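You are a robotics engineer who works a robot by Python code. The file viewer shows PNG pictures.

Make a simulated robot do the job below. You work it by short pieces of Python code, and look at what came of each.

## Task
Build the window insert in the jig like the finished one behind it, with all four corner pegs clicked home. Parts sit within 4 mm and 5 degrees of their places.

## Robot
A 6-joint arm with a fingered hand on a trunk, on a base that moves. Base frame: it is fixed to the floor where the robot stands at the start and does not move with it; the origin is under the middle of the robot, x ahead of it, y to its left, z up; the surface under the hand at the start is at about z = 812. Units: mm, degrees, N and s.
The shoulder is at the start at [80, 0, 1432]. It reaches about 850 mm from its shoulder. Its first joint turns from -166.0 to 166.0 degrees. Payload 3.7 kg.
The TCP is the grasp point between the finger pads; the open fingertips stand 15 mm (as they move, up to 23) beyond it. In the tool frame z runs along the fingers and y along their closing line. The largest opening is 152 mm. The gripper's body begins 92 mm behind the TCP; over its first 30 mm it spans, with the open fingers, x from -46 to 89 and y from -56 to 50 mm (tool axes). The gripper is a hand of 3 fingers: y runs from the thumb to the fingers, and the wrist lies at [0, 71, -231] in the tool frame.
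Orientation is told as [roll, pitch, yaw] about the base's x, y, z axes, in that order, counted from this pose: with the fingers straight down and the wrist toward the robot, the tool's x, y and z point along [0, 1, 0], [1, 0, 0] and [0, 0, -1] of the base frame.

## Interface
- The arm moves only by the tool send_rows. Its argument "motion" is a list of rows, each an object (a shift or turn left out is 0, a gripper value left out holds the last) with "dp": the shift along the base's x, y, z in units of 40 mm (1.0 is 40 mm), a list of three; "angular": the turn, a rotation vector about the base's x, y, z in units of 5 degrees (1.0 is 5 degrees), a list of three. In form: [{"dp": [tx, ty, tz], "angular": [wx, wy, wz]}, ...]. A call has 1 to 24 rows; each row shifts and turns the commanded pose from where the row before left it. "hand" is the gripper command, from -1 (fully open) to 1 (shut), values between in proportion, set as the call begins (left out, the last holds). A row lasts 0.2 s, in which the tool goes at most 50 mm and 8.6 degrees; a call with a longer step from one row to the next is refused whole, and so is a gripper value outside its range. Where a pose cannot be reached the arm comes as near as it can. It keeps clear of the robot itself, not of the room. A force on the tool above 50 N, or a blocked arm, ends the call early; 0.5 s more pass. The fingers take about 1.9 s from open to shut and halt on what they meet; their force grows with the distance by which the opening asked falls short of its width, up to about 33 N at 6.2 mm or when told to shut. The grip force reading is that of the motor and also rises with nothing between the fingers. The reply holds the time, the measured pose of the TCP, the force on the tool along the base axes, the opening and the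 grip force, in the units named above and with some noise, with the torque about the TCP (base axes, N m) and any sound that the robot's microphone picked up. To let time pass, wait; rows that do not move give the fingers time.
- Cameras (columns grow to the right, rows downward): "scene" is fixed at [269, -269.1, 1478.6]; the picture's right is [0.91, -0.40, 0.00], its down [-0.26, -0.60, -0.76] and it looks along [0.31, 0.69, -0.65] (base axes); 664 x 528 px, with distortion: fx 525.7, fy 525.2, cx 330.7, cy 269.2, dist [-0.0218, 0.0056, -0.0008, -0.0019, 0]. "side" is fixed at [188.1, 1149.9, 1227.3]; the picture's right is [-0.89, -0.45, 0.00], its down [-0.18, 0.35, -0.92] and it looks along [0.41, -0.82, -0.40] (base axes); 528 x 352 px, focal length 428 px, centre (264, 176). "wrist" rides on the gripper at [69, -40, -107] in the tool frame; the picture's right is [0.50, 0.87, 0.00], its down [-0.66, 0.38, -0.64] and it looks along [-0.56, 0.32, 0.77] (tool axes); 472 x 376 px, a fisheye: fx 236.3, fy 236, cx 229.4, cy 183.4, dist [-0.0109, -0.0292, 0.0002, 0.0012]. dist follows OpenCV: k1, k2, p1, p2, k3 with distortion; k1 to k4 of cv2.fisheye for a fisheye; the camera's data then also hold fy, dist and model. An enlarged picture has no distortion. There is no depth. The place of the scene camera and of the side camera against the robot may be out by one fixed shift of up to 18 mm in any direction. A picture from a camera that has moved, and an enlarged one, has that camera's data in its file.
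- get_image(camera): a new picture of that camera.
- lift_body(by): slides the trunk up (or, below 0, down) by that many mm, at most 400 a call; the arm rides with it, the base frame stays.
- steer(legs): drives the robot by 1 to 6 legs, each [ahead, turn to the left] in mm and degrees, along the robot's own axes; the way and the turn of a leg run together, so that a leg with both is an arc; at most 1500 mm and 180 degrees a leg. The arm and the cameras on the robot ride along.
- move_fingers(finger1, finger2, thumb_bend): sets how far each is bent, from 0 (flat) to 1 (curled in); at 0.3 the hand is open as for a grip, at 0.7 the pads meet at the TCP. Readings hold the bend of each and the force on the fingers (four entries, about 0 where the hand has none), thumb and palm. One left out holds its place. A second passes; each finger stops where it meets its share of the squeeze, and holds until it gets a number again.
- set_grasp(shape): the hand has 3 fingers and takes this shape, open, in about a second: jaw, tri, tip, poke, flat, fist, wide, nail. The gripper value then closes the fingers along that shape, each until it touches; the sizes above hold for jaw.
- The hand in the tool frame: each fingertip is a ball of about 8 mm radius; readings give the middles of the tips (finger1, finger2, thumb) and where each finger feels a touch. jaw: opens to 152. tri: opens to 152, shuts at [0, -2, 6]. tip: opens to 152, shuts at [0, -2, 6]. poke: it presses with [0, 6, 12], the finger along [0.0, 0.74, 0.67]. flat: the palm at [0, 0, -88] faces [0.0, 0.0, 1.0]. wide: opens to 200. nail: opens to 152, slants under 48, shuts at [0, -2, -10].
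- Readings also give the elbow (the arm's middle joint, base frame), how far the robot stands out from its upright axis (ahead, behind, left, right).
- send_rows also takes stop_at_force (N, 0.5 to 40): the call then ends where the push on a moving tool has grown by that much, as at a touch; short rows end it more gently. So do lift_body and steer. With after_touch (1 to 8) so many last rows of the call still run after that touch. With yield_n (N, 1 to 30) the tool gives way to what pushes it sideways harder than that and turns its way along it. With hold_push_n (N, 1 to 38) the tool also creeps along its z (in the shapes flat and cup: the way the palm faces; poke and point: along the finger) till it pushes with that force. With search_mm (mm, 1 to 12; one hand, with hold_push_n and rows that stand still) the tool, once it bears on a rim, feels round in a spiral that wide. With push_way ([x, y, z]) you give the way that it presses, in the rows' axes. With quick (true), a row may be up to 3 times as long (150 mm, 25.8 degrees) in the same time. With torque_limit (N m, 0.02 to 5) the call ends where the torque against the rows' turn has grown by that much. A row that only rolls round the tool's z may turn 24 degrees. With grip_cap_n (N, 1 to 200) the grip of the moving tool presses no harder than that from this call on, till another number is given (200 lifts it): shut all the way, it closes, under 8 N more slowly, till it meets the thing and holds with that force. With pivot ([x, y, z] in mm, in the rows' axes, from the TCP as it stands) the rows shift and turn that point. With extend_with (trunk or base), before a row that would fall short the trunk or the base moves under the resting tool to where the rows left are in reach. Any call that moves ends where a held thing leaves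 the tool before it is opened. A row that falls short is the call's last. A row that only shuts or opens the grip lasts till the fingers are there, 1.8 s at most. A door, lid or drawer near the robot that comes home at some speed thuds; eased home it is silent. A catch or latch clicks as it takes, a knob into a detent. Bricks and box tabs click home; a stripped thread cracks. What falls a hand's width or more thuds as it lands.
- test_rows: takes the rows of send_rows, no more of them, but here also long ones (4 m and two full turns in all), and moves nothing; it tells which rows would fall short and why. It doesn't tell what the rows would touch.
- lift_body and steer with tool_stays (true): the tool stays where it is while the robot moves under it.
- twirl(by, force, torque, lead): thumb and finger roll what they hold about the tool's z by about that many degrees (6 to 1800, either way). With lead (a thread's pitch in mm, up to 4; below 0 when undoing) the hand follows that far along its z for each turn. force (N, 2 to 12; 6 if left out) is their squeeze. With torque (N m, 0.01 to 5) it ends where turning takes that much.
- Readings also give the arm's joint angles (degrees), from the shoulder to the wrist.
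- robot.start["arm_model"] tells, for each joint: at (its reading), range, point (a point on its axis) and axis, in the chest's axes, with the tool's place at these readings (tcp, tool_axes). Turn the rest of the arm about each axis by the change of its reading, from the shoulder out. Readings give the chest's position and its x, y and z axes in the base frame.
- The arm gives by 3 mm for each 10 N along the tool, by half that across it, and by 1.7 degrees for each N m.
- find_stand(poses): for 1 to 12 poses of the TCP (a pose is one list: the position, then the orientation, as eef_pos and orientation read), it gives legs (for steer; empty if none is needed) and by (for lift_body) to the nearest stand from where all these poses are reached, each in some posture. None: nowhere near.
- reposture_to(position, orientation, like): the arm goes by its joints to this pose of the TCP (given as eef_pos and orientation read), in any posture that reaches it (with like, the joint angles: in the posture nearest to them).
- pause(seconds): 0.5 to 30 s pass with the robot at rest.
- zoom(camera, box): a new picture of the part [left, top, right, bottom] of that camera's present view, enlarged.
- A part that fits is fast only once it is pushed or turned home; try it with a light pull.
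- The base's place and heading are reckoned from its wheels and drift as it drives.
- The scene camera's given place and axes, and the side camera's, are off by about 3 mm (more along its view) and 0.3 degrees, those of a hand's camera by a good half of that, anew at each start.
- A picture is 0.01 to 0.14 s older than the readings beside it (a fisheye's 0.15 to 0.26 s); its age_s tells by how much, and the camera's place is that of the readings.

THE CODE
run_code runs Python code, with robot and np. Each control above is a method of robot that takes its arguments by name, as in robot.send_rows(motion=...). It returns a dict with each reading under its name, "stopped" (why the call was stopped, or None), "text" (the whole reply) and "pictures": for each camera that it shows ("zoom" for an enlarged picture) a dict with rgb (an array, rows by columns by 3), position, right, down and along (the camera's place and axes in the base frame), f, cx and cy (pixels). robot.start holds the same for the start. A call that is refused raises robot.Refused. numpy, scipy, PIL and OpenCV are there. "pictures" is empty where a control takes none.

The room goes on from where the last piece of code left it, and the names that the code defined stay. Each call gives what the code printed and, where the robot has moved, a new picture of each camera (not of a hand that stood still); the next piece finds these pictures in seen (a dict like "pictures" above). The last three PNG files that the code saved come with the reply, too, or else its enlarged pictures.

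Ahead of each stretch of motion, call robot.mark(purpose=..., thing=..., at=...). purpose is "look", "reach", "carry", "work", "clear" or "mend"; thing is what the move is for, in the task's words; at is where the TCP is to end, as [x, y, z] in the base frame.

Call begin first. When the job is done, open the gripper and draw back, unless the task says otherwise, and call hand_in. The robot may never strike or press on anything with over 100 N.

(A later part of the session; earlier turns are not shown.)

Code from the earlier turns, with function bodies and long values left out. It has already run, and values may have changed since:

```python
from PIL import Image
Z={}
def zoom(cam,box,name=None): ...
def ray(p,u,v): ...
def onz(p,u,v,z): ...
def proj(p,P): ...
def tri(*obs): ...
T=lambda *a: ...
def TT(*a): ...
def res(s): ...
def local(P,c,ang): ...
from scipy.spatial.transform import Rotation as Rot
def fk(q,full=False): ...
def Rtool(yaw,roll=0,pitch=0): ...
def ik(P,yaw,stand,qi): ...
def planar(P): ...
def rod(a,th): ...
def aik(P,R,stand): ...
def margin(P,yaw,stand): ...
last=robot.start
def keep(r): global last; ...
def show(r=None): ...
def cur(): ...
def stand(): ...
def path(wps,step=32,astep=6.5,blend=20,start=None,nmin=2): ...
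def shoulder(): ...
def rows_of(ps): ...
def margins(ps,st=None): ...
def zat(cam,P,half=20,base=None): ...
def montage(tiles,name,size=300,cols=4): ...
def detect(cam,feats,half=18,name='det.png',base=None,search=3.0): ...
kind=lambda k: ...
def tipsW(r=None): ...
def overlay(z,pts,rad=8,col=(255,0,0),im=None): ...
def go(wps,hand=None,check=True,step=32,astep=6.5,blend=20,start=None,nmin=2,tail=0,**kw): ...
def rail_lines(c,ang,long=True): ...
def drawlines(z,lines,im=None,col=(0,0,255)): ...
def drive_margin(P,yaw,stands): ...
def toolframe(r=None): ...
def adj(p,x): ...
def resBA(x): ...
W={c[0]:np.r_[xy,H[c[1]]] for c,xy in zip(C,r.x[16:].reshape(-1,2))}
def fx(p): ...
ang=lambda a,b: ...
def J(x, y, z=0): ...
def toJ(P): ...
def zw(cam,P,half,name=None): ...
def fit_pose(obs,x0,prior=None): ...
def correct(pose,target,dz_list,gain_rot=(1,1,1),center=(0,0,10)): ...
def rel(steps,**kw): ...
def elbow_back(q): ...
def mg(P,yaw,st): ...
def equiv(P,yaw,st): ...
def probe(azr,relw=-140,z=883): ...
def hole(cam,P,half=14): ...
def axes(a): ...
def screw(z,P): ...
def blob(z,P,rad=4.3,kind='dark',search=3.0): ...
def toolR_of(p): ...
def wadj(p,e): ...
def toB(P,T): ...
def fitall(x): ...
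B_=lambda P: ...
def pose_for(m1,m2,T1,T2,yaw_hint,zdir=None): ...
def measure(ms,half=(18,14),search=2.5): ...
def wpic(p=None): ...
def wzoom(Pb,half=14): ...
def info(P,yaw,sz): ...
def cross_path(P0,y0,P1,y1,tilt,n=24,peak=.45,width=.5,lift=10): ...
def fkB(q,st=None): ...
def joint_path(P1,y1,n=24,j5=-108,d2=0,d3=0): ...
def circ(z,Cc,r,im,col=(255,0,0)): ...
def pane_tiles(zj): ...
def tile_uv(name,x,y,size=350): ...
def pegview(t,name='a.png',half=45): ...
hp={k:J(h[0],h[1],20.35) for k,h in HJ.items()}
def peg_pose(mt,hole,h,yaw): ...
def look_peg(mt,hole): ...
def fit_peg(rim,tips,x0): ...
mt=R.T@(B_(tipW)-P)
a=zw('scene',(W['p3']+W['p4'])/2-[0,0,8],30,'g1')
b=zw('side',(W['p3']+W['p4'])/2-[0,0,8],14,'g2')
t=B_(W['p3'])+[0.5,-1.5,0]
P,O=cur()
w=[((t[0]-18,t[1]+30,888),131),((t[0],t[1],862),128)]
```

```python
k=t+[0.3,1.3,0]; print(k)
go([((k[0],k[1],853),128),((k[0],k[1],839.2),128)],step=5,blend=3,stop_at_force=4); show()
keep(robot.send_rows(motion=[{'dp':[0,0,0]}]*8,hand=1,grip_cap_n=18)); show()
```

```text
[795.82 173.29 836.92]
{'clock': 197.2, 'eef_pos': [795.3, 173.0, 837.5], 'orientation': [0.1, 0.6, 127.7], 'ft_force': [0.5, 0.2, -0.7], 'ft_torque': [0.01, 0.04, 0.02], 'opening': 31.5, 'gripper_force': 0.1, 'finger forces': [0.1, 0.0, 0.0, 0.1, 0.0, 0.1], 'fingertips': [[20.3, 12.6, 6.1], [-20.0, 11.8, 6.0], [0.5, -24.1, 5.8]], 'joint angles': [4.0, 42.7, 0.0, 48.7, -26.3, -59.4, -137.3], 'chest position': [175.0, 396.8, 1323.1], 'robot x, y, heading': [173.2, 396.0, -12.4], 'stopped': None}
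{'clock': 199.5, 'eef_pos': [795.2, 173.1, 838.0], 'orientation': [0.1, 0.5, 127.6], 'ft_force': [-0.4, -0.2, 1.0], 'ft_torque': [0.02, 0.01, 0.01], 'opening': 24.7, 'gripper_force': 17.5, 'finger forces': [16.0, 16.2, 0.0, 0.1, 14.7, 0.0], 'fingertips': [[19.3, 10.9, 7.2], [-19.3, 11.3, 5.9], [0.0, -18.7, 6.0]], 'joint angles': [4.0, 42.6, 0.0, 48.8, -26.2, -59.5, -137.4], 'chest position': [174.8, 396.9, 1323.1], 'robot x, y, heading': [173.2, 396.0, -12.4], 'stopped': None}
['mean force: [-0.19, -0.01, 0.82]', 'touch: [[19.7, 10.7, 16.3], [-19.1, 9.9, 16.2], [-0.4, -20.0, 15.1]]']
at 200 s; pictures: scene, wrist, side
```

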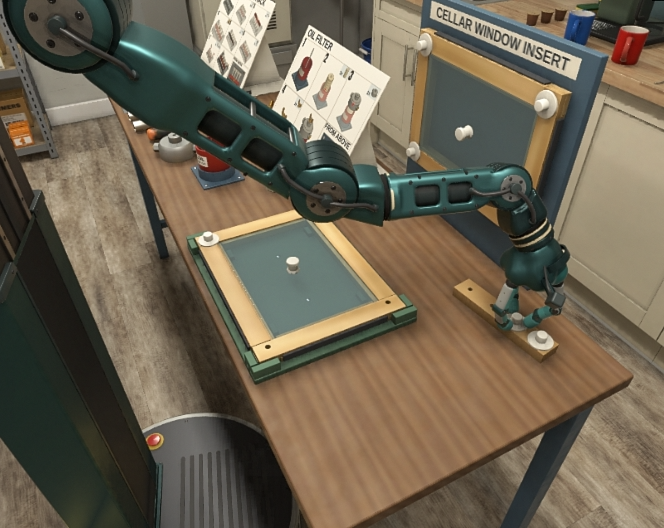

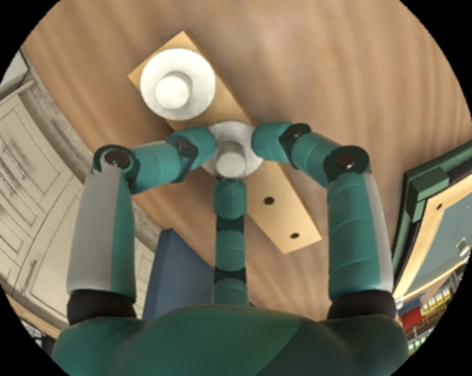

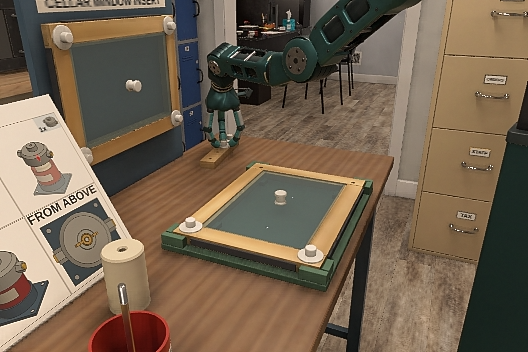

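```python
robot.mark(purpose='mend',thing='third peg',at=[795.2,173.1,840])
rel([(0,0,0),(0,0,0),(0,0,2.2)],hand=0.6); show()
keep(robot.send_rows(motion=[{'dp':[0,0,0]}]*8,hand=1,grip_cap_n=18)); show()
```

```text
{'clock': 200.9, 'eef_pos': [794.1, 173.2, 839.6], 'orientation': [0.1, 0.5, 127.6], 'ft_force': [-0.1, 0.5, -0.5], 'ft_torque': [0.01, 0.01, 0.01], 'opening': 29.7, 'gripper_force': 0.1, 'finger forces': [0.0, 0.1, 0.0, 0.0, 0.0, 0.0], 'fingertips': [[20.3, 11.8, 5.9], [-19.8, 12.8, 5.9], [0.2, -23.8, 6.4]], 'joint angles': [4.0, 42.5, 0.0, 49.4, -26.1, -59.9, -137.6], 'chest position': [175.0, 396.8, 1323.1], 'robot x, y, heading': [173.2, 396.0, -12.4], 'stopped': None}
{'clock': 203.1, 'eef_pos': [794.0, 173.2, 839.4], 'orientation': [0.1, 0.5, 127.6], 'ft_force': [-0.1, -0.6, -0.1], 'ft_torque': [-0.01, -0.02, -0.03], 'opening': 17.3, 'gripper_force': 12.4, 'finger forces': [10.4, 11.1, 0.0, 0.1, 9.3, 0.0], 'fingertips': [[13.4, 6.4, 4.8], [-13.6, 8.3, 5.8], [0.9, -12.4, 4.8]], 'joint angles': [4.0, 42.6, 0.0, 49.3, -26.1, -59.9, -137.6], 'chest position': [175.0, 396.8, 1323.1], 'robot x, y, heading': [173.2, 396.0, -12.4], 'stopped': None}
['mean force: [0.06, -0.2, 0.23]', 'touch: [[8.7, 6.1, 5.0], [-9.3, 5.7, 4.6], [-0.1, -7.1, 5.4]]']
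at 203 s; pictures: scene, wrist, side
```

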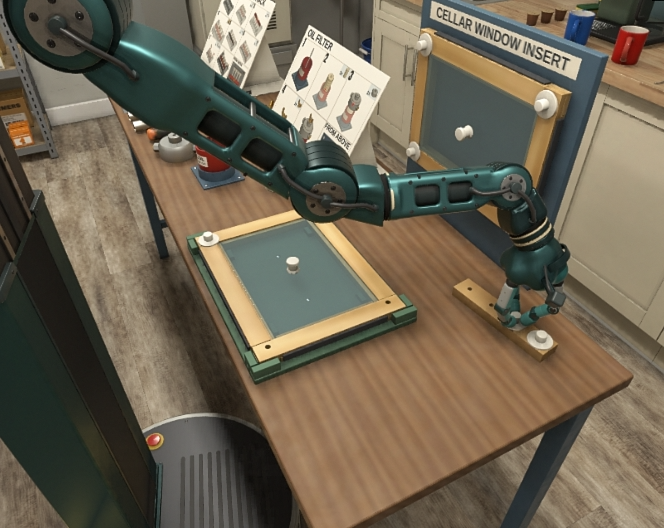

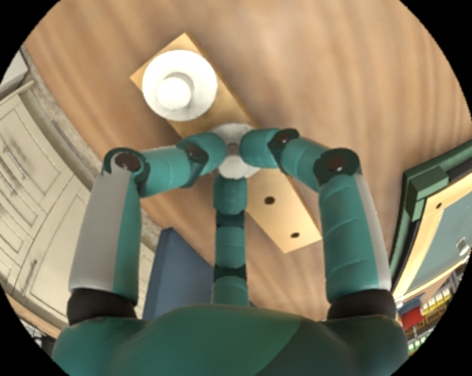

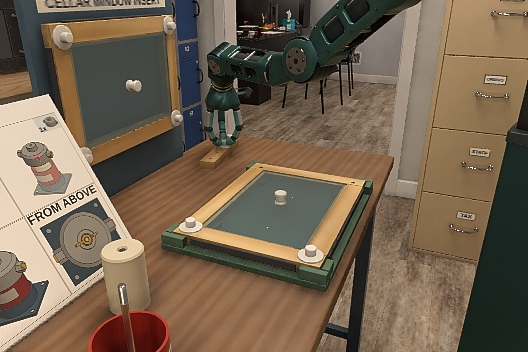

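```python
for k in('fn','nn'):
    oa,ob=hole('scene',hp[k]),hole('side',hp[k])
    if oa and ob:
        X,e=tri(oa,ob); print(k,toJ(X),e)
        if max(e)<.4: hp[k]=X
mt=np.array([-0.3,1.8,35.8]); P,O=cur(); yw=125
tg=peg_pose(mt,hp['fn'],7,yw); print(tg)
robot.mark(purpose='carry',thing='third peg',at=[float(tg[0]),float(tg[1]),851])
ps1=path([((P[0],P[1],866),list(O))],step=8)
ps2=path([((P[0],P[1],890),[0,0,127.5]),((tg[0]+16,tg[1]-12,890),yw),(tg,yw)],step=28,blend=16,start=(ps1[-1,:3],ps1[-1,3:]))
ps=np.vstack([ps1,ps2[1:]]); print(len(ps),margins(ps))
rows=rows_of(ps); t_=robot.test_rows(motion=rows)['text']; assert 'would fall short' not in t_,t_
keep(robot.send_rows(motion=rows)); show()
look_peg(mt,hp['fn'])
```

```text
fn [ 112.99 -157.92   20.12] [0.01, 0.01]
nn [-111.71 -157.54   20.14] [0.08, 0.08]
[615.3  295.69 875.  ]
16 [35. 34. 34. 33. 32. 32. 30. 29. 28. 28. 28. 26. 23. 21. 20. 20.]
{'clock': 206.6, 'eef_pos': [613.6, 294.4, 875.2], 'orientation': [-0.1, 0.0, 125.1], 'ft_force': [-0.5, 0.4, 0.2], 'ft_torque': [0.0, 0.01, 0.03], 'opening': 17.2, 'gripper_force': 17.6, 'finger forces': [14.4, 15.0, 0.1, 0.0, 13.0, 0.1], 'fingertips': [[13.4, 6.4, 4.8], [-13.6, 8.3, 5.8], [0.6, -12.9, 4.1]], 'joint angles': [-7.8, 8.2, 0.0, 115.5, -29.6, -94.6, -140.0], 'chest position': [175.1, 396.8, 1323.1], 'robot x, y, heading': [173.2, 396.0, -12.4], 'stopped': None}
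['touch: [[7.6, 6.5, 5.4], [-9.3, 5.4, 5.4], [0.2, -6.3, 4.9]]']
predicted tip - hole [-1.65 -1.31  7.2 ]
at 207 s; pictures: scene, wrist, side, a.png, b.png
```

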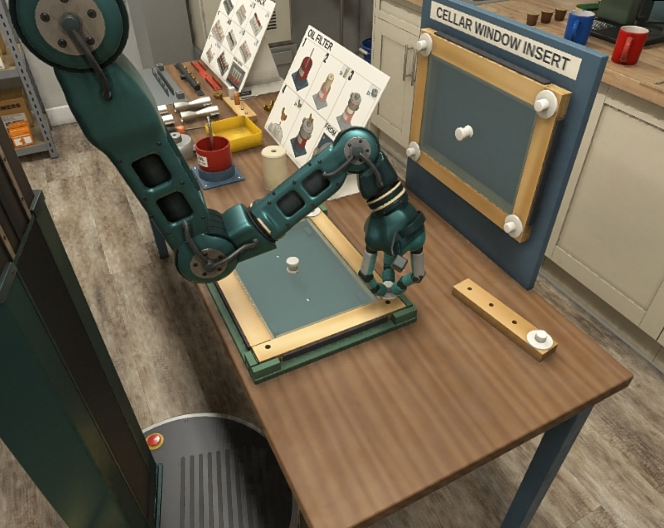

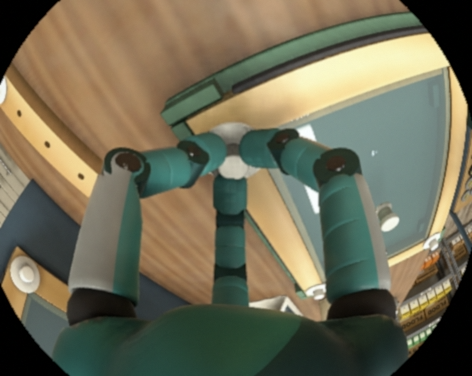

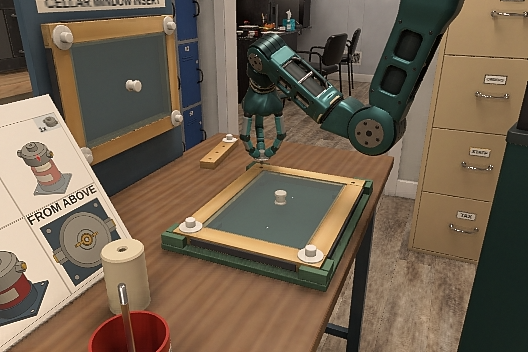

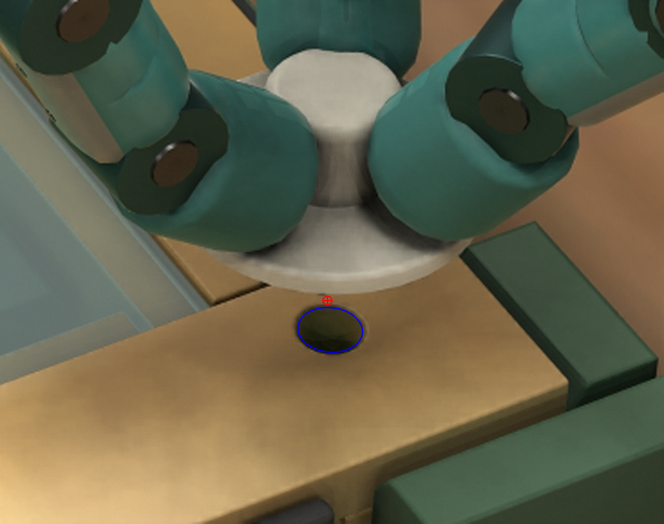

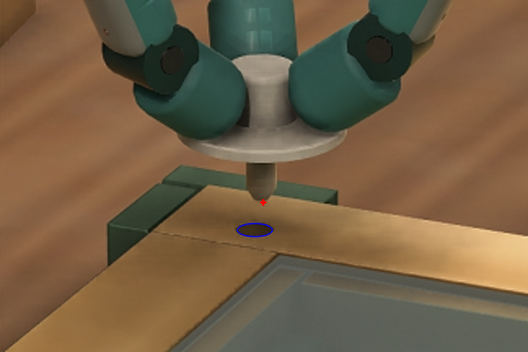

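```python
x,e=fit_peg([(Z['g1'],[(212,257),(240,276),(290,290),(345,293),(400,284),(445,266),(470,244)],0.6),(Z['g2'],[(180,138),(200,152),(235,160),(270,161),(310,156),(340,143),(348,132)],0.5)],[(Z['g2'],261.5,198)],hp['fn']+[0,0,24])
Rp=Rot.from_rotvec([x[3],x[4],0],degrees=True).as_matrix(); tipW=x[:3]+Rp@[0,0,-x[5]]
print(x[:3]-hp['fn'],x[3:],e,tipW-hp['fn'])
X,e=tri((Z['g1'],326,285),(Z['g2'],261.5,198)); print(X-hp['fn'],e)
X,e=tri((Z['g1'],333,88),(Z['g2'],262,64)); print('top',X-hp['fn'],e)
```

```text
[-2.17 -0.12 26.27] [-1.03 -0.91 17.78] 0.4018450490884352 [-1.89 -0.44  8.49]
[-1.58 -0.27  8.76] [0.29, 0.29]
top [-2.44  0.51 44.01] [0.07, 0.07]
at 207 s; pictures: none, as the robot has not moved
```

```python
rel([(1.9,0.2,-2.5),(0,0,-3)]+[(0,0,-3)]*5+[(0,0,-2)]*2,stop_at_force=8); show()
look_peg(mt,hp['fn'])
```

```text
{'clock': 209.1, 'eef_pos': [618.5, 294.7, 854.9], 'orientation': [0.1, 0.1, 125.2], 'ft_force': [-2.6, -2.1, 0.0], 'ft_torque': [-0.06, 0.03, 0.04], 'opening': 16.5, 'gripper_force': 18.1, 'finger forces': [17.0, 15.3, 0.0, 0.1, 14.4, 0.0], 'fingertips': [[13.0, 6.7, 4.0], [-13.6, 8.3, 5.8], [0.3, -12.1, 5.1]], 'joint angles': [-7.9, 7.6, 0.0, 111.4, -29.6, -90.7, -137.8], 'chest position': [174.4, 396.6, 1323.0], 'robot x, y, heading': [173.2, 396.0, -12.4], 'stopped': "stopped in row 9: the force on the tool changed by as much as was asked; the commanded pose now lies on the row's line, as far along as the tool got"}
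['touch: [[8.7, 5.5, 3.8], [-8.2, 6.2, 4.5], [0.0, -7.2, 4.5]]', "stopped in row 9: the force on the tool changed by as much as was asked; the commanded pose now lies on the row's line, as far along as the tool got"]
predicted tip - hole [  3.18  -1.11 -13.1 ]
at 209 s; pictures: scene, wrist, side, a.png, b.png
```

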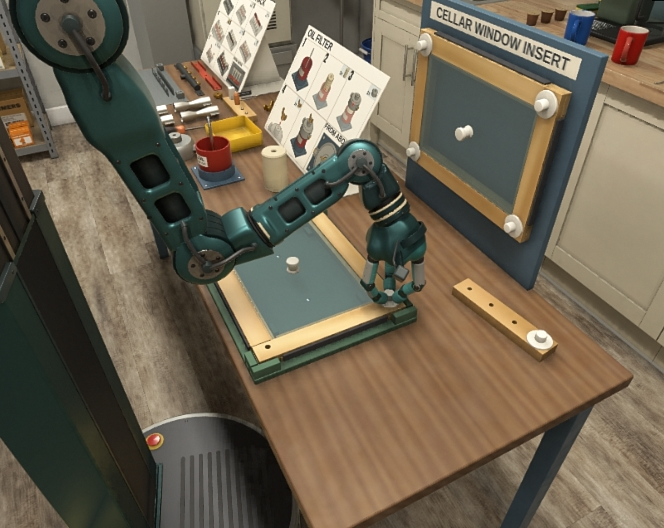

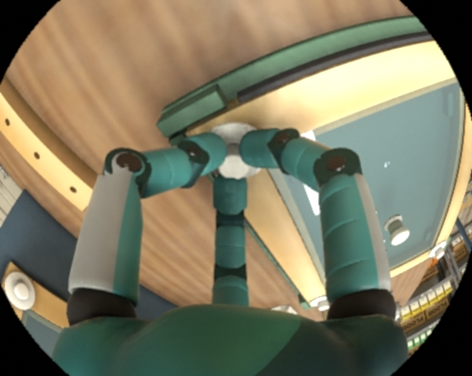

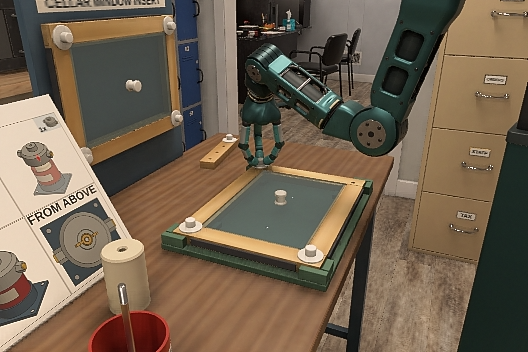

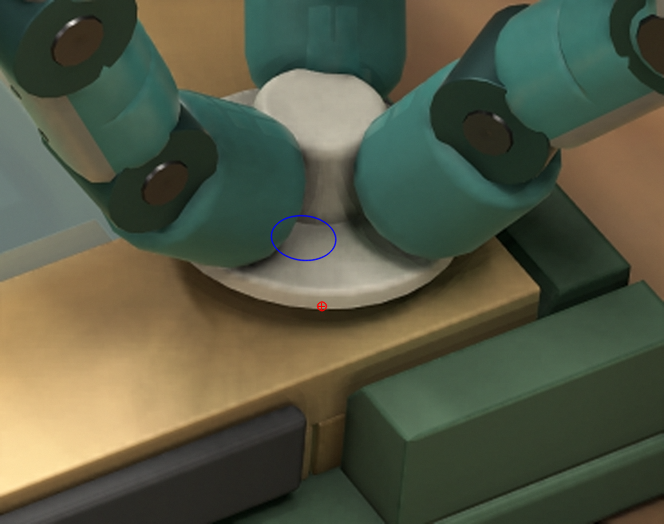

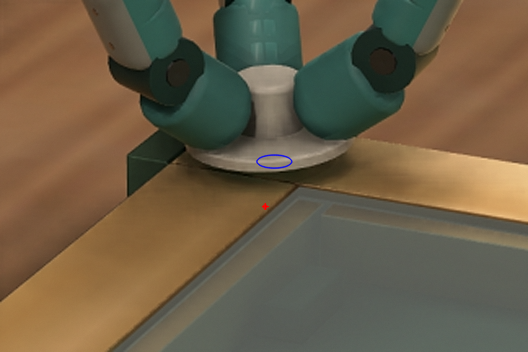

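```python
robot.mark(purpose='work',thing='third peg',at=[618,294.4,851])
rel([(-0.8,-0.4,-1.5)]+[(0,0,-1.5)]*7,stop_at_force=28); show()
look_peg(mt,hp['fn'])
```

```text
{'clock': 211.2, 'eef_pos': [616.4, 294.0, 849.5], 'orientation': [-0.2, 0.4, 125.0], 'ft_force': [-3.3, -3.0, 12.5], 'ft_torque': [-0.04, 0.04, 0.0], 'opening': 16.9, 'gripper_force': 17.3, 'finger forces': [19.5, 16.5, 0.0, 0.0, 20.9, 0.1], 'fingertips': [[13.0, 6.7, 4.0], [-14.2, 7.5, 4.6], [-0.7, -10.2, 4.8]], 'joint angles': [-8.0, 6.9, 0.0, 110.6, -29.8, -89.1, -136.9], 'chest position': [172.5, 396.6, 1323.3], 'robot x, y, heading': [173.2, 396.0, -12.4], 'stopped': None}
['touch: [[8.6, 5.5, 5.2], [-7.9, 6.1, 4.1], [1.5, -7.9, 7.1]]', 'heard: snap']
predicted tip - hole [  1.35  -1.86 -18.51]
at 211 s; pictures: scene, wrist, side, a.png, b.png
```

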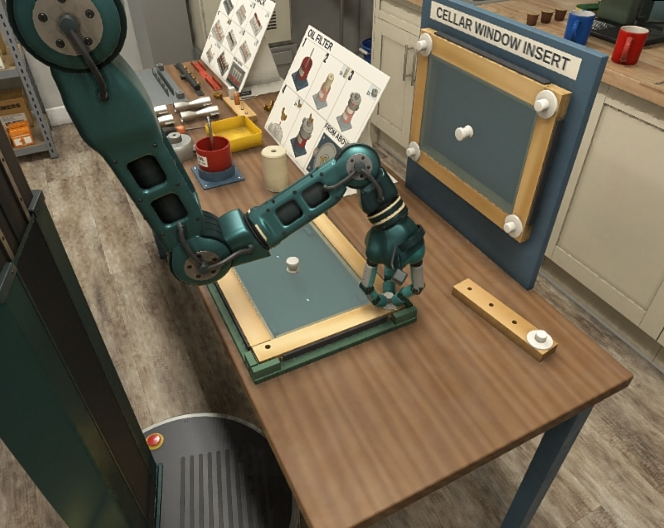

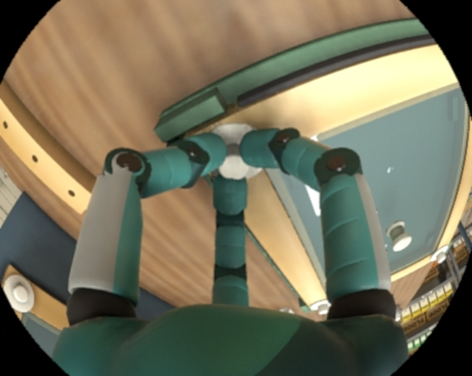

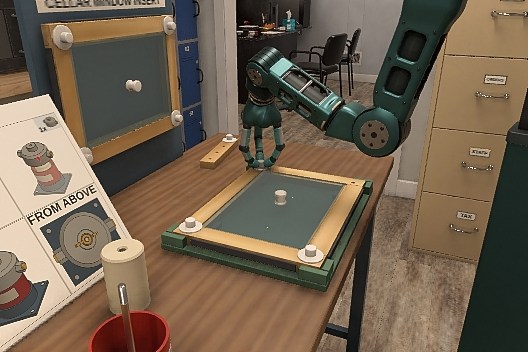

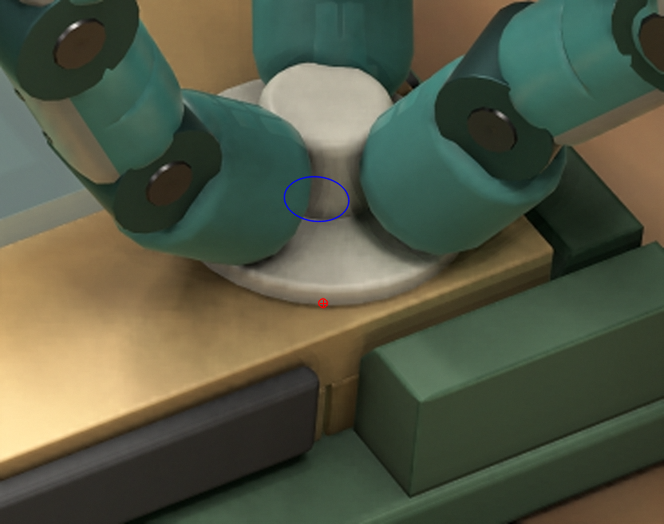

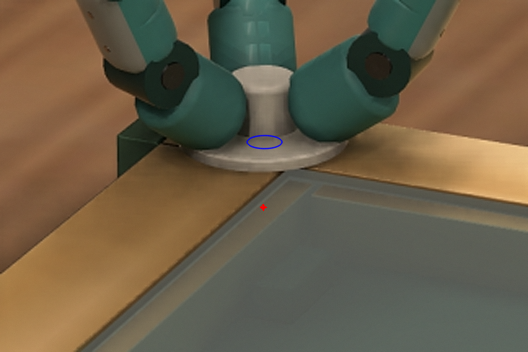

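```python
rel([(0,0,3.2),(0,0,3),(0,0,1.9),(0,0,0),(0,0,0),(0,0,0)]); show()
a=zw('scene',W['p4']-[0,0,8],20,'g1'); b=zw('side',W['p4']-[0,0,8],12,'g2')
for z,n in((a,'a.png'),(b,'b.png')):
    Image.fromarray(circ(z,W['p4']-[0,0,1],9,z['rgb'].copy())).save(n)
t=B_(W['p4']); st0=stand()
print([(y,info([t[0],t[1],839],y,1323)) for y in(120,125,130,135,140)])
x,y,h,_=stand()
for back in(80,100,120,140):
    st0=(x-back*np.cos(np.radians(h)),y-back*np.sin(np.radians(h)),h,1323)
    Ph=B_(hp['nn']); print(back,[(yy,info([Ph[0],Ph[1],875],yy,1323),info([Ph[0],Ph[1],843],yy,1323)) for yy in(90,100,110,120)])
```

```text
{'clock': 212.9, 'eef_pos': [617.1, 296.8, 851.1], 'orientation': [0.1, -0.1, 125.1], 'ft_force': [-4.0, -3.1, -2.9], 'ft_torque': [0.0, 0.03, -0.01], 'opening': 17.0, 'gripper_force': 17.7, 'finger forces': [15.9, 14.9, 0.0, 0.0, 13.0, 0.0], 'fingertips': [[13.0, 6.7, 4.0], [-14.2, 7.5, 4.6], [-0.5, -12.1, 5.4]], 'joint angles': [-8.0, 7.1, 0.0, 110.9, -29.7, -90.0, -137.2], 'chest position': [173.7, 396.4, 1322.9], 'robot x, y, heading': [173.2, 396.0, -12.4], 'stopped': None}
['mean force: [-2.8, -2.73, -2.89]', 'touch: [[7.9, 6.0, 3.5], [-9.1, 5.7, 3.8], [-0.1, -6.0, 4.9]]']
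[(120, 'X'), (125, '19/e21/b-299'), (130, '25/e27/b-290'), (135, '23/e30/b-285'), (140, '16/e32/b-281')]
80 [(90, '3/e133/b11', '9/e128/b26'), (100, '9/e135/b24', '16/e130/b39'), (110, '9/e137/b35', '15/e131/b50'), (120, '8/e138/b45', '13/e133/b60')]
100 [(90, '4/e130/b-8', '9/e125/b6'), (100, '9/e132/b3', '15/e127/b18'), (110, '12/e134/b14', '18/e128/b29'), (120, '11/e135/b24', '16/e130/b39')]
120 [(90, '4/e127/b-27', '9/e121/b-13'), (100, '9/e129/b-16', '15/e123/b-1'), (110, '15/e131/b-5', '21/e125/b9'), (120, '14/e132/b4', '19/e127/b19')]
140 [(90, '4/e123/b-46', '10/e118/b-33'), (100, '10/e125/b-35', '15/e120/b-21'), (110, '15/e127/b-24', '21/e122/b-10'), (120, '17/e129/b-15', '22/e124/b-1')]
at 213 s; pictures: scene, wrist, side, a.png, b.png
```

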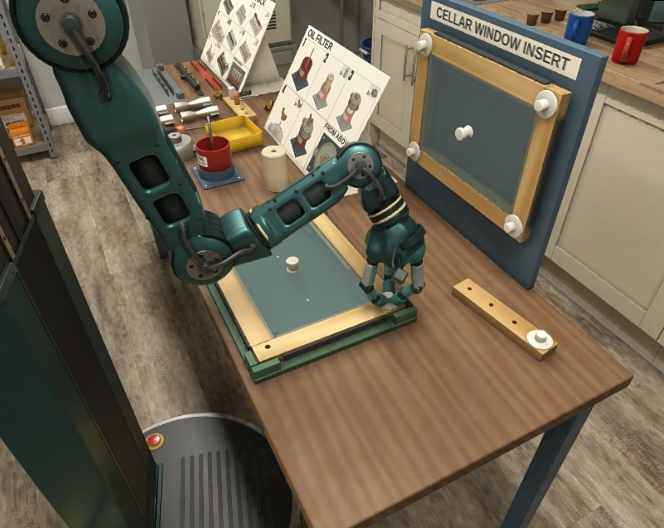

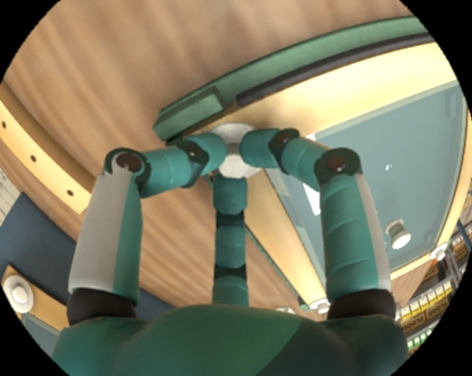

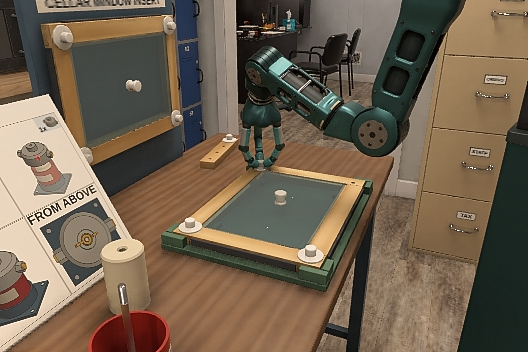

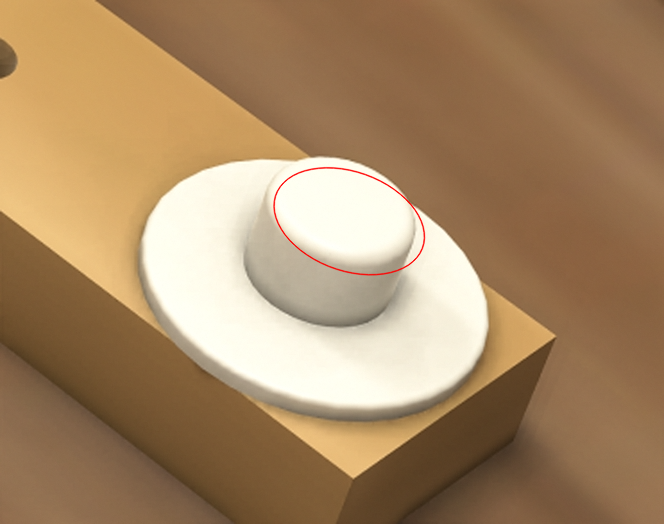

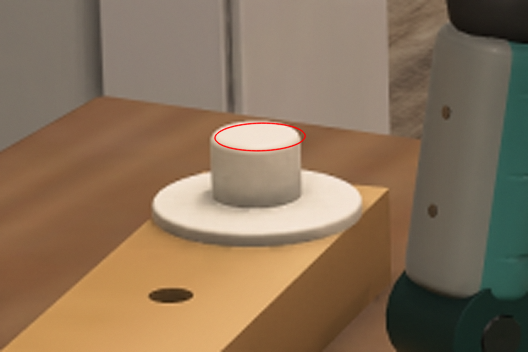

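```python
X,e=tri((Z['g1'],341,211),(Z['g2'],255.5,136)); X[2]=840.44; print(X-W['p4'],e); W['p4']=X
P,O=cur()
robot.mark(purpose='clear',thing='third peg',at=[float(P[0]),float(P[1]),884])
rel([(-0.5,-0.5,-0.8),(0,0,0),(0,0,0),(0,0,0),(0,0,8),(0,0,15),(0,0,11)],hand=0.55); show()
t=B_(W['p4'])+[0.3,-0.5,0]
robot.mark(purpose='reach',thing='fourth peg',at=[float(t[0]),float(t[1]),839.5])
w=[((t[0]-22,t[1]+20,882),133),((t[0],t[1],861),134)]
print(margins(path(w,step=30,blend=22)))
go(w,step=30,blend=22,hand=0.6); show()
Z['wp']=pegview(t)
```

```text
[0.01 1.46 0.  ] [0.09, 0.09]
{'clock': 214.8, 'eef_pos': [615.4, 296.3, 886.0], 'orientation': [-0.2, 0.0, 125.1], 'ft_force': [-0.9, -0.4, -0.8], 'ft_torque': [-0.01, -0.01, 0.0], 'opening': 34.9, 'gripper_force': 0.2, 'finger forces': [0.0, 0.0, 0.0, 0.0, 0.0, 0.0], 'fingertips': [[21.3, 13.0, 6.3], [-22.5, 13.6, 5.8], [-0.1, -26.1, 6.1]], 'joint angles': [-8.2, 9.2, 0.0, 116.4, -29.8, -96.4, -140.8], 'chest position': [175.2, 398.0, 1323.6], 'robot x, y, heading': [173.2, 396.0, -12.4], 'stopped': None}
[19. 20. 23. 26. 25. 23. 22. 21. 20. 21. 22.]
{'clock': 217.3, 'eef_pos': [805.9, 123.5, 861.8], 'orientation': [0.2, -0.1, 134.1], 'ft_force': [-0.3, 0.3, -0.4], 'ft_torque': [-0.01, -0.02, 0.04], 'opening': 30.6, 'gripper_force': 0.1, 'finger forces': [0.0, 0.0, 0.0, 0.0, 0.2, 0.1], 'fingertips': [[19.9, 10.5, 6.3], [-20.5, 11.4, 5.8], [-0.1, -23.0, 6.5]], 'joint angles': [9.3, 49.5, 0.0, 40.2, -19.1, -53.8, -149.8], 'chest position': [175.2, 397.8, 1323.6], 'robot x, y, heading': [173.2, 396.0, -12.4], 'stopped': None}
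at 217 s; pictures: scene, wrist, side, a.png
```

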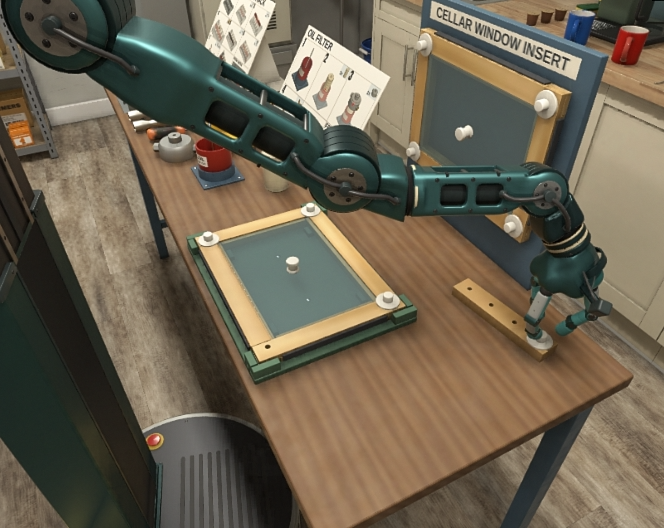

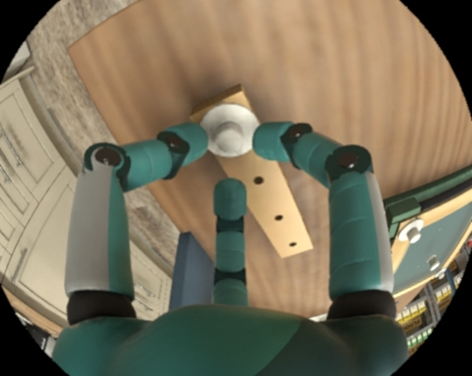

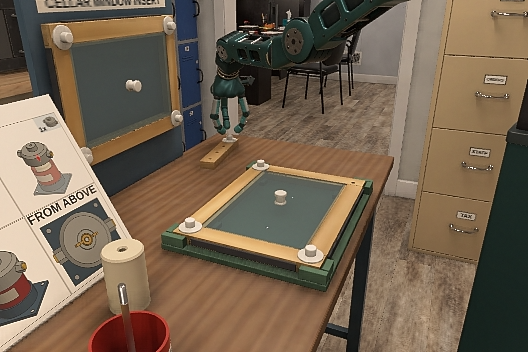

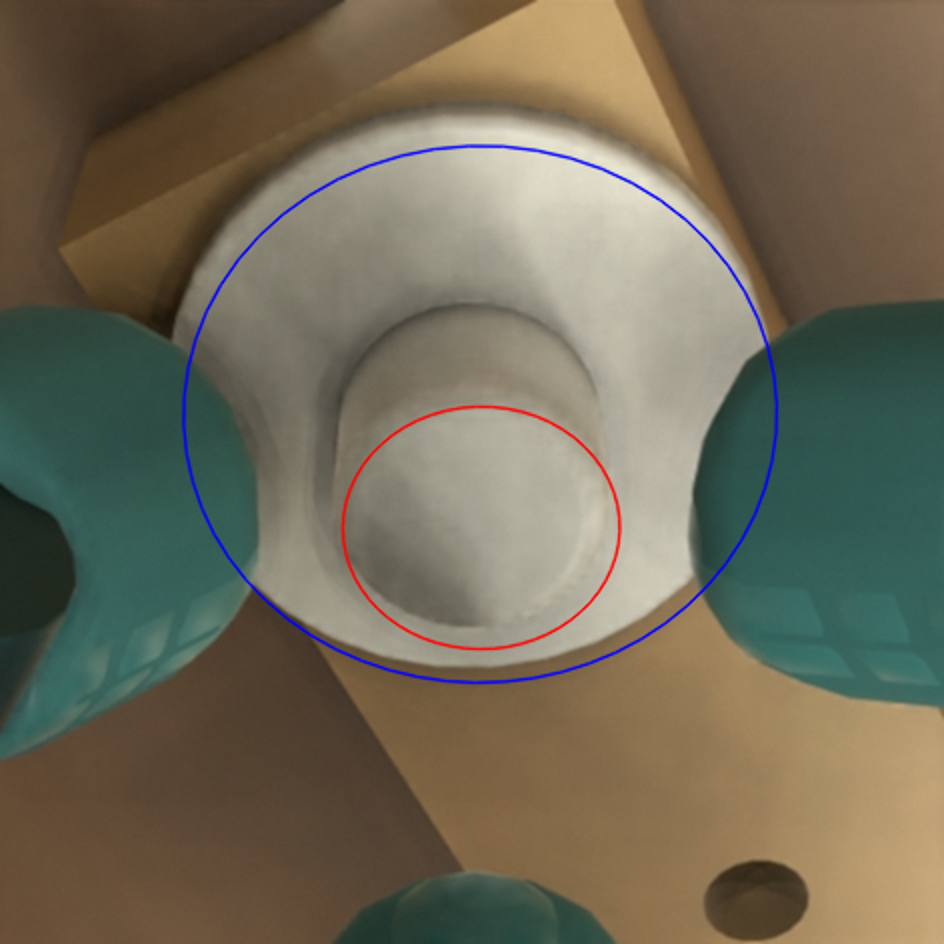

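```python
k=t+[-0.1,-0.6,0]; print(k)
go([((k[0],k[1],852),134),((k[0],k[1],839.8),134)],step=5,blend=3,stop_at_force=4); show()
if 838.8<last['eef_pos'][2]<840.8:
    keep(robot.send_rows(motion=[{'dp':[0,0,0]}]*8,hand=1,grip_cap_n=18)); show()
```

```text
[805.3  122.71 836.92]
{'clock': 218.8, 'eef_pos': [805.3, 123.3, 838.6], 'orientation': [0.2, 0.2, 134.2], 'ft_force': [0.3, 1.1, 2.3], 'ft_torque': [0.04, -0.05, 0.01], 'opening': 30.8, 'gripper_force': 0.1, 'finger forces': [0.0, 2.0, 0.1, 0.0, 0.0, 0.1], 'fingertips': [[19.9, 10.5, 6.3], [-20.5, 11.4, 5.8], [-0.1, -23.0, 6.5]], 'joint angles': [9.6, 51.3, 0.0, 31.3, -20.9, -46.9, -146.9], 'chest position': [174.8, 398.1, 1323.7], 'robot x, y, heading': [173.2, 396.0, -12.4], 'stopped': None}
['touch: [-, [-18.6, 11.5, 15.3], -]']
at 219 s; pictures: scene, wrist, side
```

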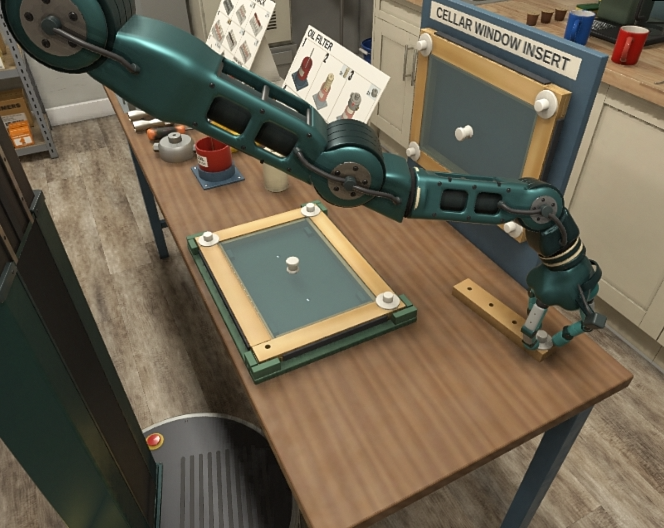

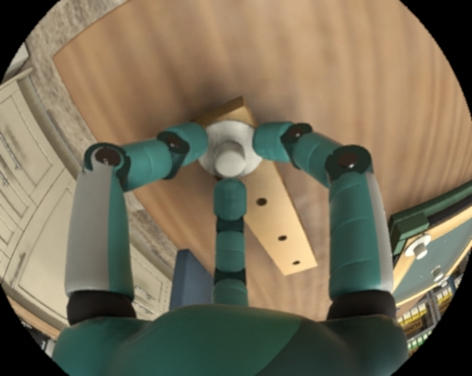

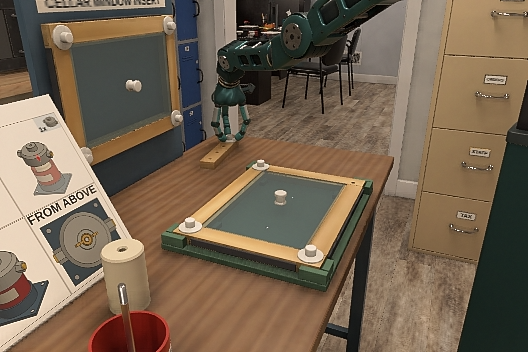

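```python
rel([(0,0,1.7)]); show()
keep(robot.send_rows(motion=[{'dp':[0,0,0]}]*8,hand=1,grip_cap_n=18)); show()
```

```text
{'clock': 219.2, 'eef_pos': [805.2, 123.2, 838.7], 'orientation': [0.2, 0.1, 134.2], 'ft_force': [-0.1, -0.7, 0.8], 'ft_torque': [0.0, 0.01, -0.01], 'opening': 30.8, 'gripper_force': 0.0, 'finger forces': [0.0, 0.6, 0.0, 0.1, 0.0, 0.0], 'fingertips': [[19.9, 10.5, 6.3], [-20.5, 11.4, 5.8], [-0.1, -23.0, 6.5]], 'joint angles': [9.6, 51.2, 0.0, 31.7, -20.8, -47.1, -147.0], 'chest position': [175.1, 397.8, 1323.6], 'robot x, y, heading': [173.2, 396.0, -12.4], 'stopped': None}
['touch: [-, [-18.4, 10.9, 16.0], -]']
{'clock': 222.1, 'eef_pos': [805.2, 123.3, 838.4], 'orientation': [0.2, 0.2, 134.2], 'ft_force': [-0.3, -0.9, -0.7], 'ft_torque': [-0.04, -0.01, -0.02], 'opening': 19.0, 'gripper_force': 11.8, 'finger forces': [7.4, 10.6, 0.0, 0.0, 11.1, 0.0], 'fingertips': [[11.7, 7.1, 4.0], [-13.2, 7.5, 5.1], [-1.2, -16.1, 4.8]], 'joint angles': [9.6, 51.2, 0.0, 31.6, -20.9, -47.1, -146.9], 'chest position': [175.2, 397.9, 1323.6], 'robot x, y, heading': [173.2, 396.0, -12.4], 'stopped': None}
['mean force: [0.03, -0.02, 0.22]', 'touch: [[7.3, 3.7, 3.1], [-8.6, 4.6, 5.0], [-0.4, -10.7, 5.5]]']
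at 222 s; pictures: scene, wrist, side
```

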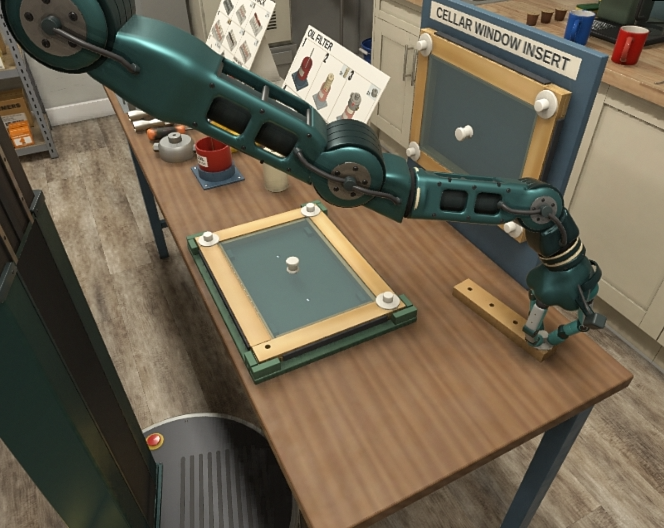

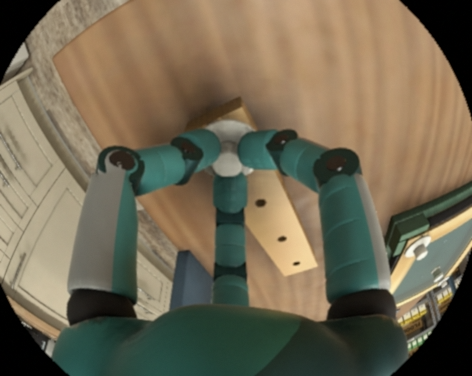

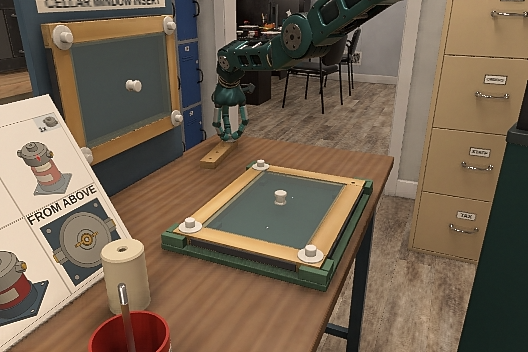

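```python
mt=np.array([-0.7,-1.0,35.0]); P,O=cur(); yw=115
tg=peg_pose(mt,hp['nn'],16,yw); h=np.radians(stand()[2]); pre=tg+120*np.array([np.cos(h),np.sin(h),0]); print(tg,pre)
robot.mark(purpose='carry',thing='fourth peg',at=[float(tg[0]),float(tg[1]),850])
ps1=path([((P[0],P[1],866),list(O))],step=8)
ps2=path([((P[0],P[1],886),[0,0,133.5]),(pre,yw)],step=28,blend=16,start=(ps1[-1,:3],ps1[-1,3:]))
ps=np.vstack([ps1,ps2[1:]]); print(len(ps),margins(ps))
rows=rows_of(ps); t_=robot.test_rows(motion=rows)['text']; assert 'would fall short' not in t_,t_
keep(robot.send_rows(motion=rows)); show()
assert last['stopped'] is None and last['gripper_force']>8
keep(robot.steer(legs=[[-120,0]])); show()
look_peg(mt,hp['nn'])
```

```text
[389.02 287.02 883.22] [506.22 261.25 883.22]
20 [26. 25. 24. 23. 22. 22. 21. 20. 20. 21. 21. 22. 23. 23. 24. 22. 20. 18. 16. 14.]
{'clock': 226.4, 'eef_pos': [504.5, 259.3, 885.8], 'orientation': [-0.1, -0.2, 114.6], 'ft_force': [-0.5, 0.5, 0.0], 'ft_torque': [0.02, 0.02, 0.0], 'opening': 19.9, 'gripper_force': 13.9, 'finger forces': [7.0, 10.9, 0.0, 0.0, 13.0, 0.0], 'fingertips': [[11.3, 6.5, 2.7], [-13.2, 7.5, 5.1], [0.2, -14.0, 5.2]], 'joint angles': [1.7, -5.1, 0.0, 133.8, -30.3, -99.5, -141.9], 'chest position': [175.1, 397.9, 1323.6], 'robot x, y, heading': [173.2, 396.0, -12.4], 'stopped': None}
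['touch: [[7.1, 3.8, 3.0], [-8.2, 4.0, 4.3], [0.1, -10.5, 4.8]]']
{'clock': 228.3, 'eef_pos': [395.4, 284.1, 885.7], 'orientation': [-0.1, -0.1, 114.7], 'ft_force': [-0.2, -0.5, 0.1], 'ft_torque': [0.02, -0.01, 0.02], 'opening': 20.2, 'gripper_force': 12.6, 'finger forces': [6.4, 10.2, 0.0, 0.0, 13.0, 0.0], 'fingertips': [[11.9, 6.1, 4.1], [-13.2, 7.5, 5.1], [0.2, -14.0, 5.2]], 'joint angles': [1.7, -5.1, 0.0, 133.8, -30.2, -99.4, -141.9], 'chest position': [63.9, 422.6, 1323.6], 'robot x, y, heading': [65.6, 422.8, -12.7], 'stopped': None}
['touch: [[7.6, 3.9, 3.9], [-8.0, 4.1, 5.3], [0.0, -8.6, 5.3]]']
predicted tip - hole [ 6.41 -2.85 18.48]
at 228 s; pictures: scene, wrist, side, a.png, b.png
```

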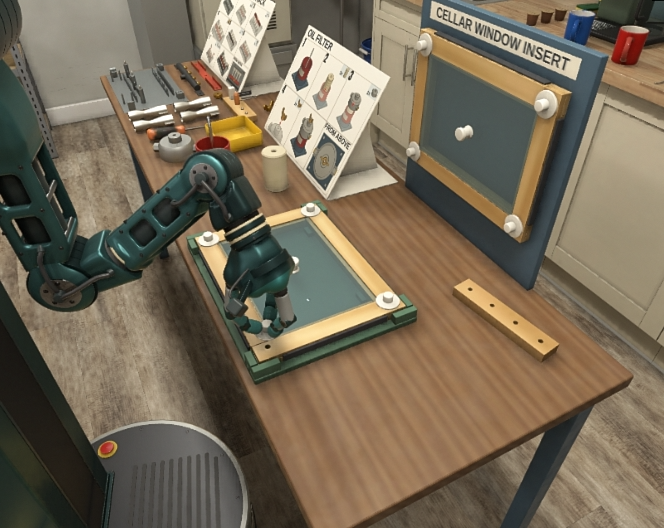

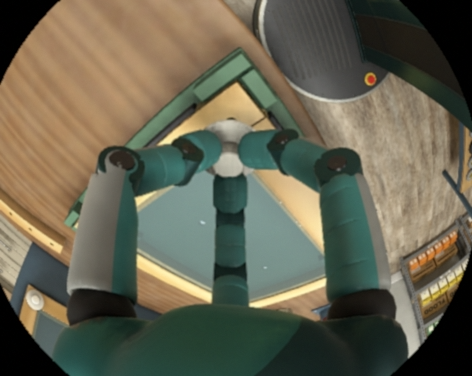

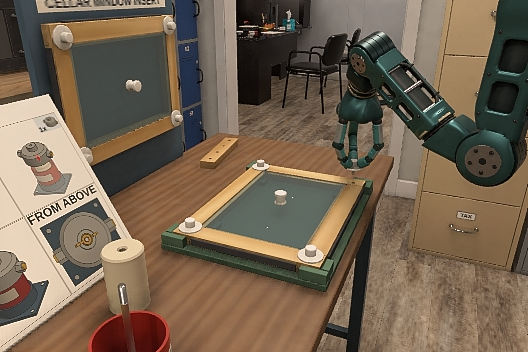

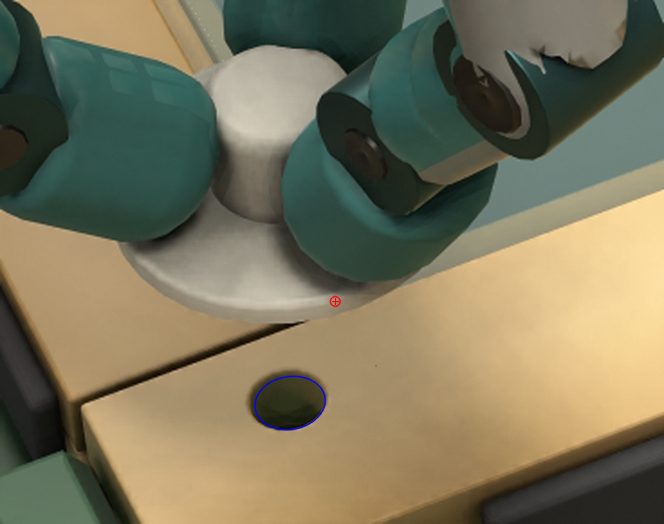

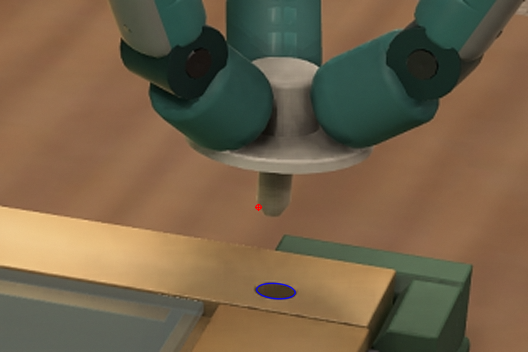

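```python
hW,e=tri((Z['g1'],288,401),(Z['g2'],275.5,291)); print('hole',toJ(hW),e)
x,e=fit_peg([(Z['g1'],[(119,243),(135,272),(170,300),(220,317),(280,322),(340,314),(390,294),(414,276)],0.6),(Z['g2'],[(190,143),(210,158),(250,170),(290,174),(330,172),(360,164),(371,153)],0.5)],[(Z['g2'],272,212)],hW+[0,0,35])
Rp=Rot.from_rotvec([x[3],x[4],0],degrees=True).as_matrix(); tipW=x[:3]+Rp@[0,0,-x[5]]
print(x[:3]-hW,x[3:],e,'tip',tipW-hW)
X,e=tri((Z['g1'],281,97),(Z['g2'],285,68)); print('top',X-hW,e)
```

```text
hole [-111.78 -157.2    20.13] [0.03, 0.03]
[ 2.63 -0.97 36.12] [-0.26 -0.07 17.56] 0.3502508742580131 tip [ 2.65 -1.05 18.55]
top [ 3.1  -1.38 53.59] [0.27, 0.27]
at 228 s; pictures: none, as the robot has not moved
```

```python
hp['nn']=hW
rel([(-1.3,0.5,-4),(-1.2,0.5,-5),(0,0,-3)]); show()
mt2=mt+toolframe()[1].T@np.array([-3.8,1.8,0])
look_peg(mt2,hp['nn'])
```

```text
{'clock': 229.4, 'eef_pos': [392.5, 284.8, 874.3], 'orientation': [-0.1, -0.2, 114.7], 'ft_force': [-0.5, 0.6, -0.2], 'ft_torque': [0.0, 0.0, -0.01], 'opening': 19.8, 'gripper_force': 12.6, 'finger forces': [6.2, 10.0, 0.0, 0.0, 12.5, 0.0], 'fingertips': [[11.9, 6.1, 4.1], [-13.2, 7.5, 5.1], [0.2, -14.0, 5.2]], 'joint angles': [1.8, -6.6, 0.0, 132.2, -29.9, -96.7, -140.4], 'chest position': [62.6, 421.2, 1323.3], 'robot x, y, heading': [65.6, 422.8, -12.7], 'stopped': None}
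['touch: [[7.0, 4.0, 3.7], [-7.8, 3.4, 5.0], [-0.6, -9.1, 5.6]]']
predicted tip - hole [-0.24 -0.67  7.09]
at 229 s; pictures: scene, wrist, side, a.png, b.png
```

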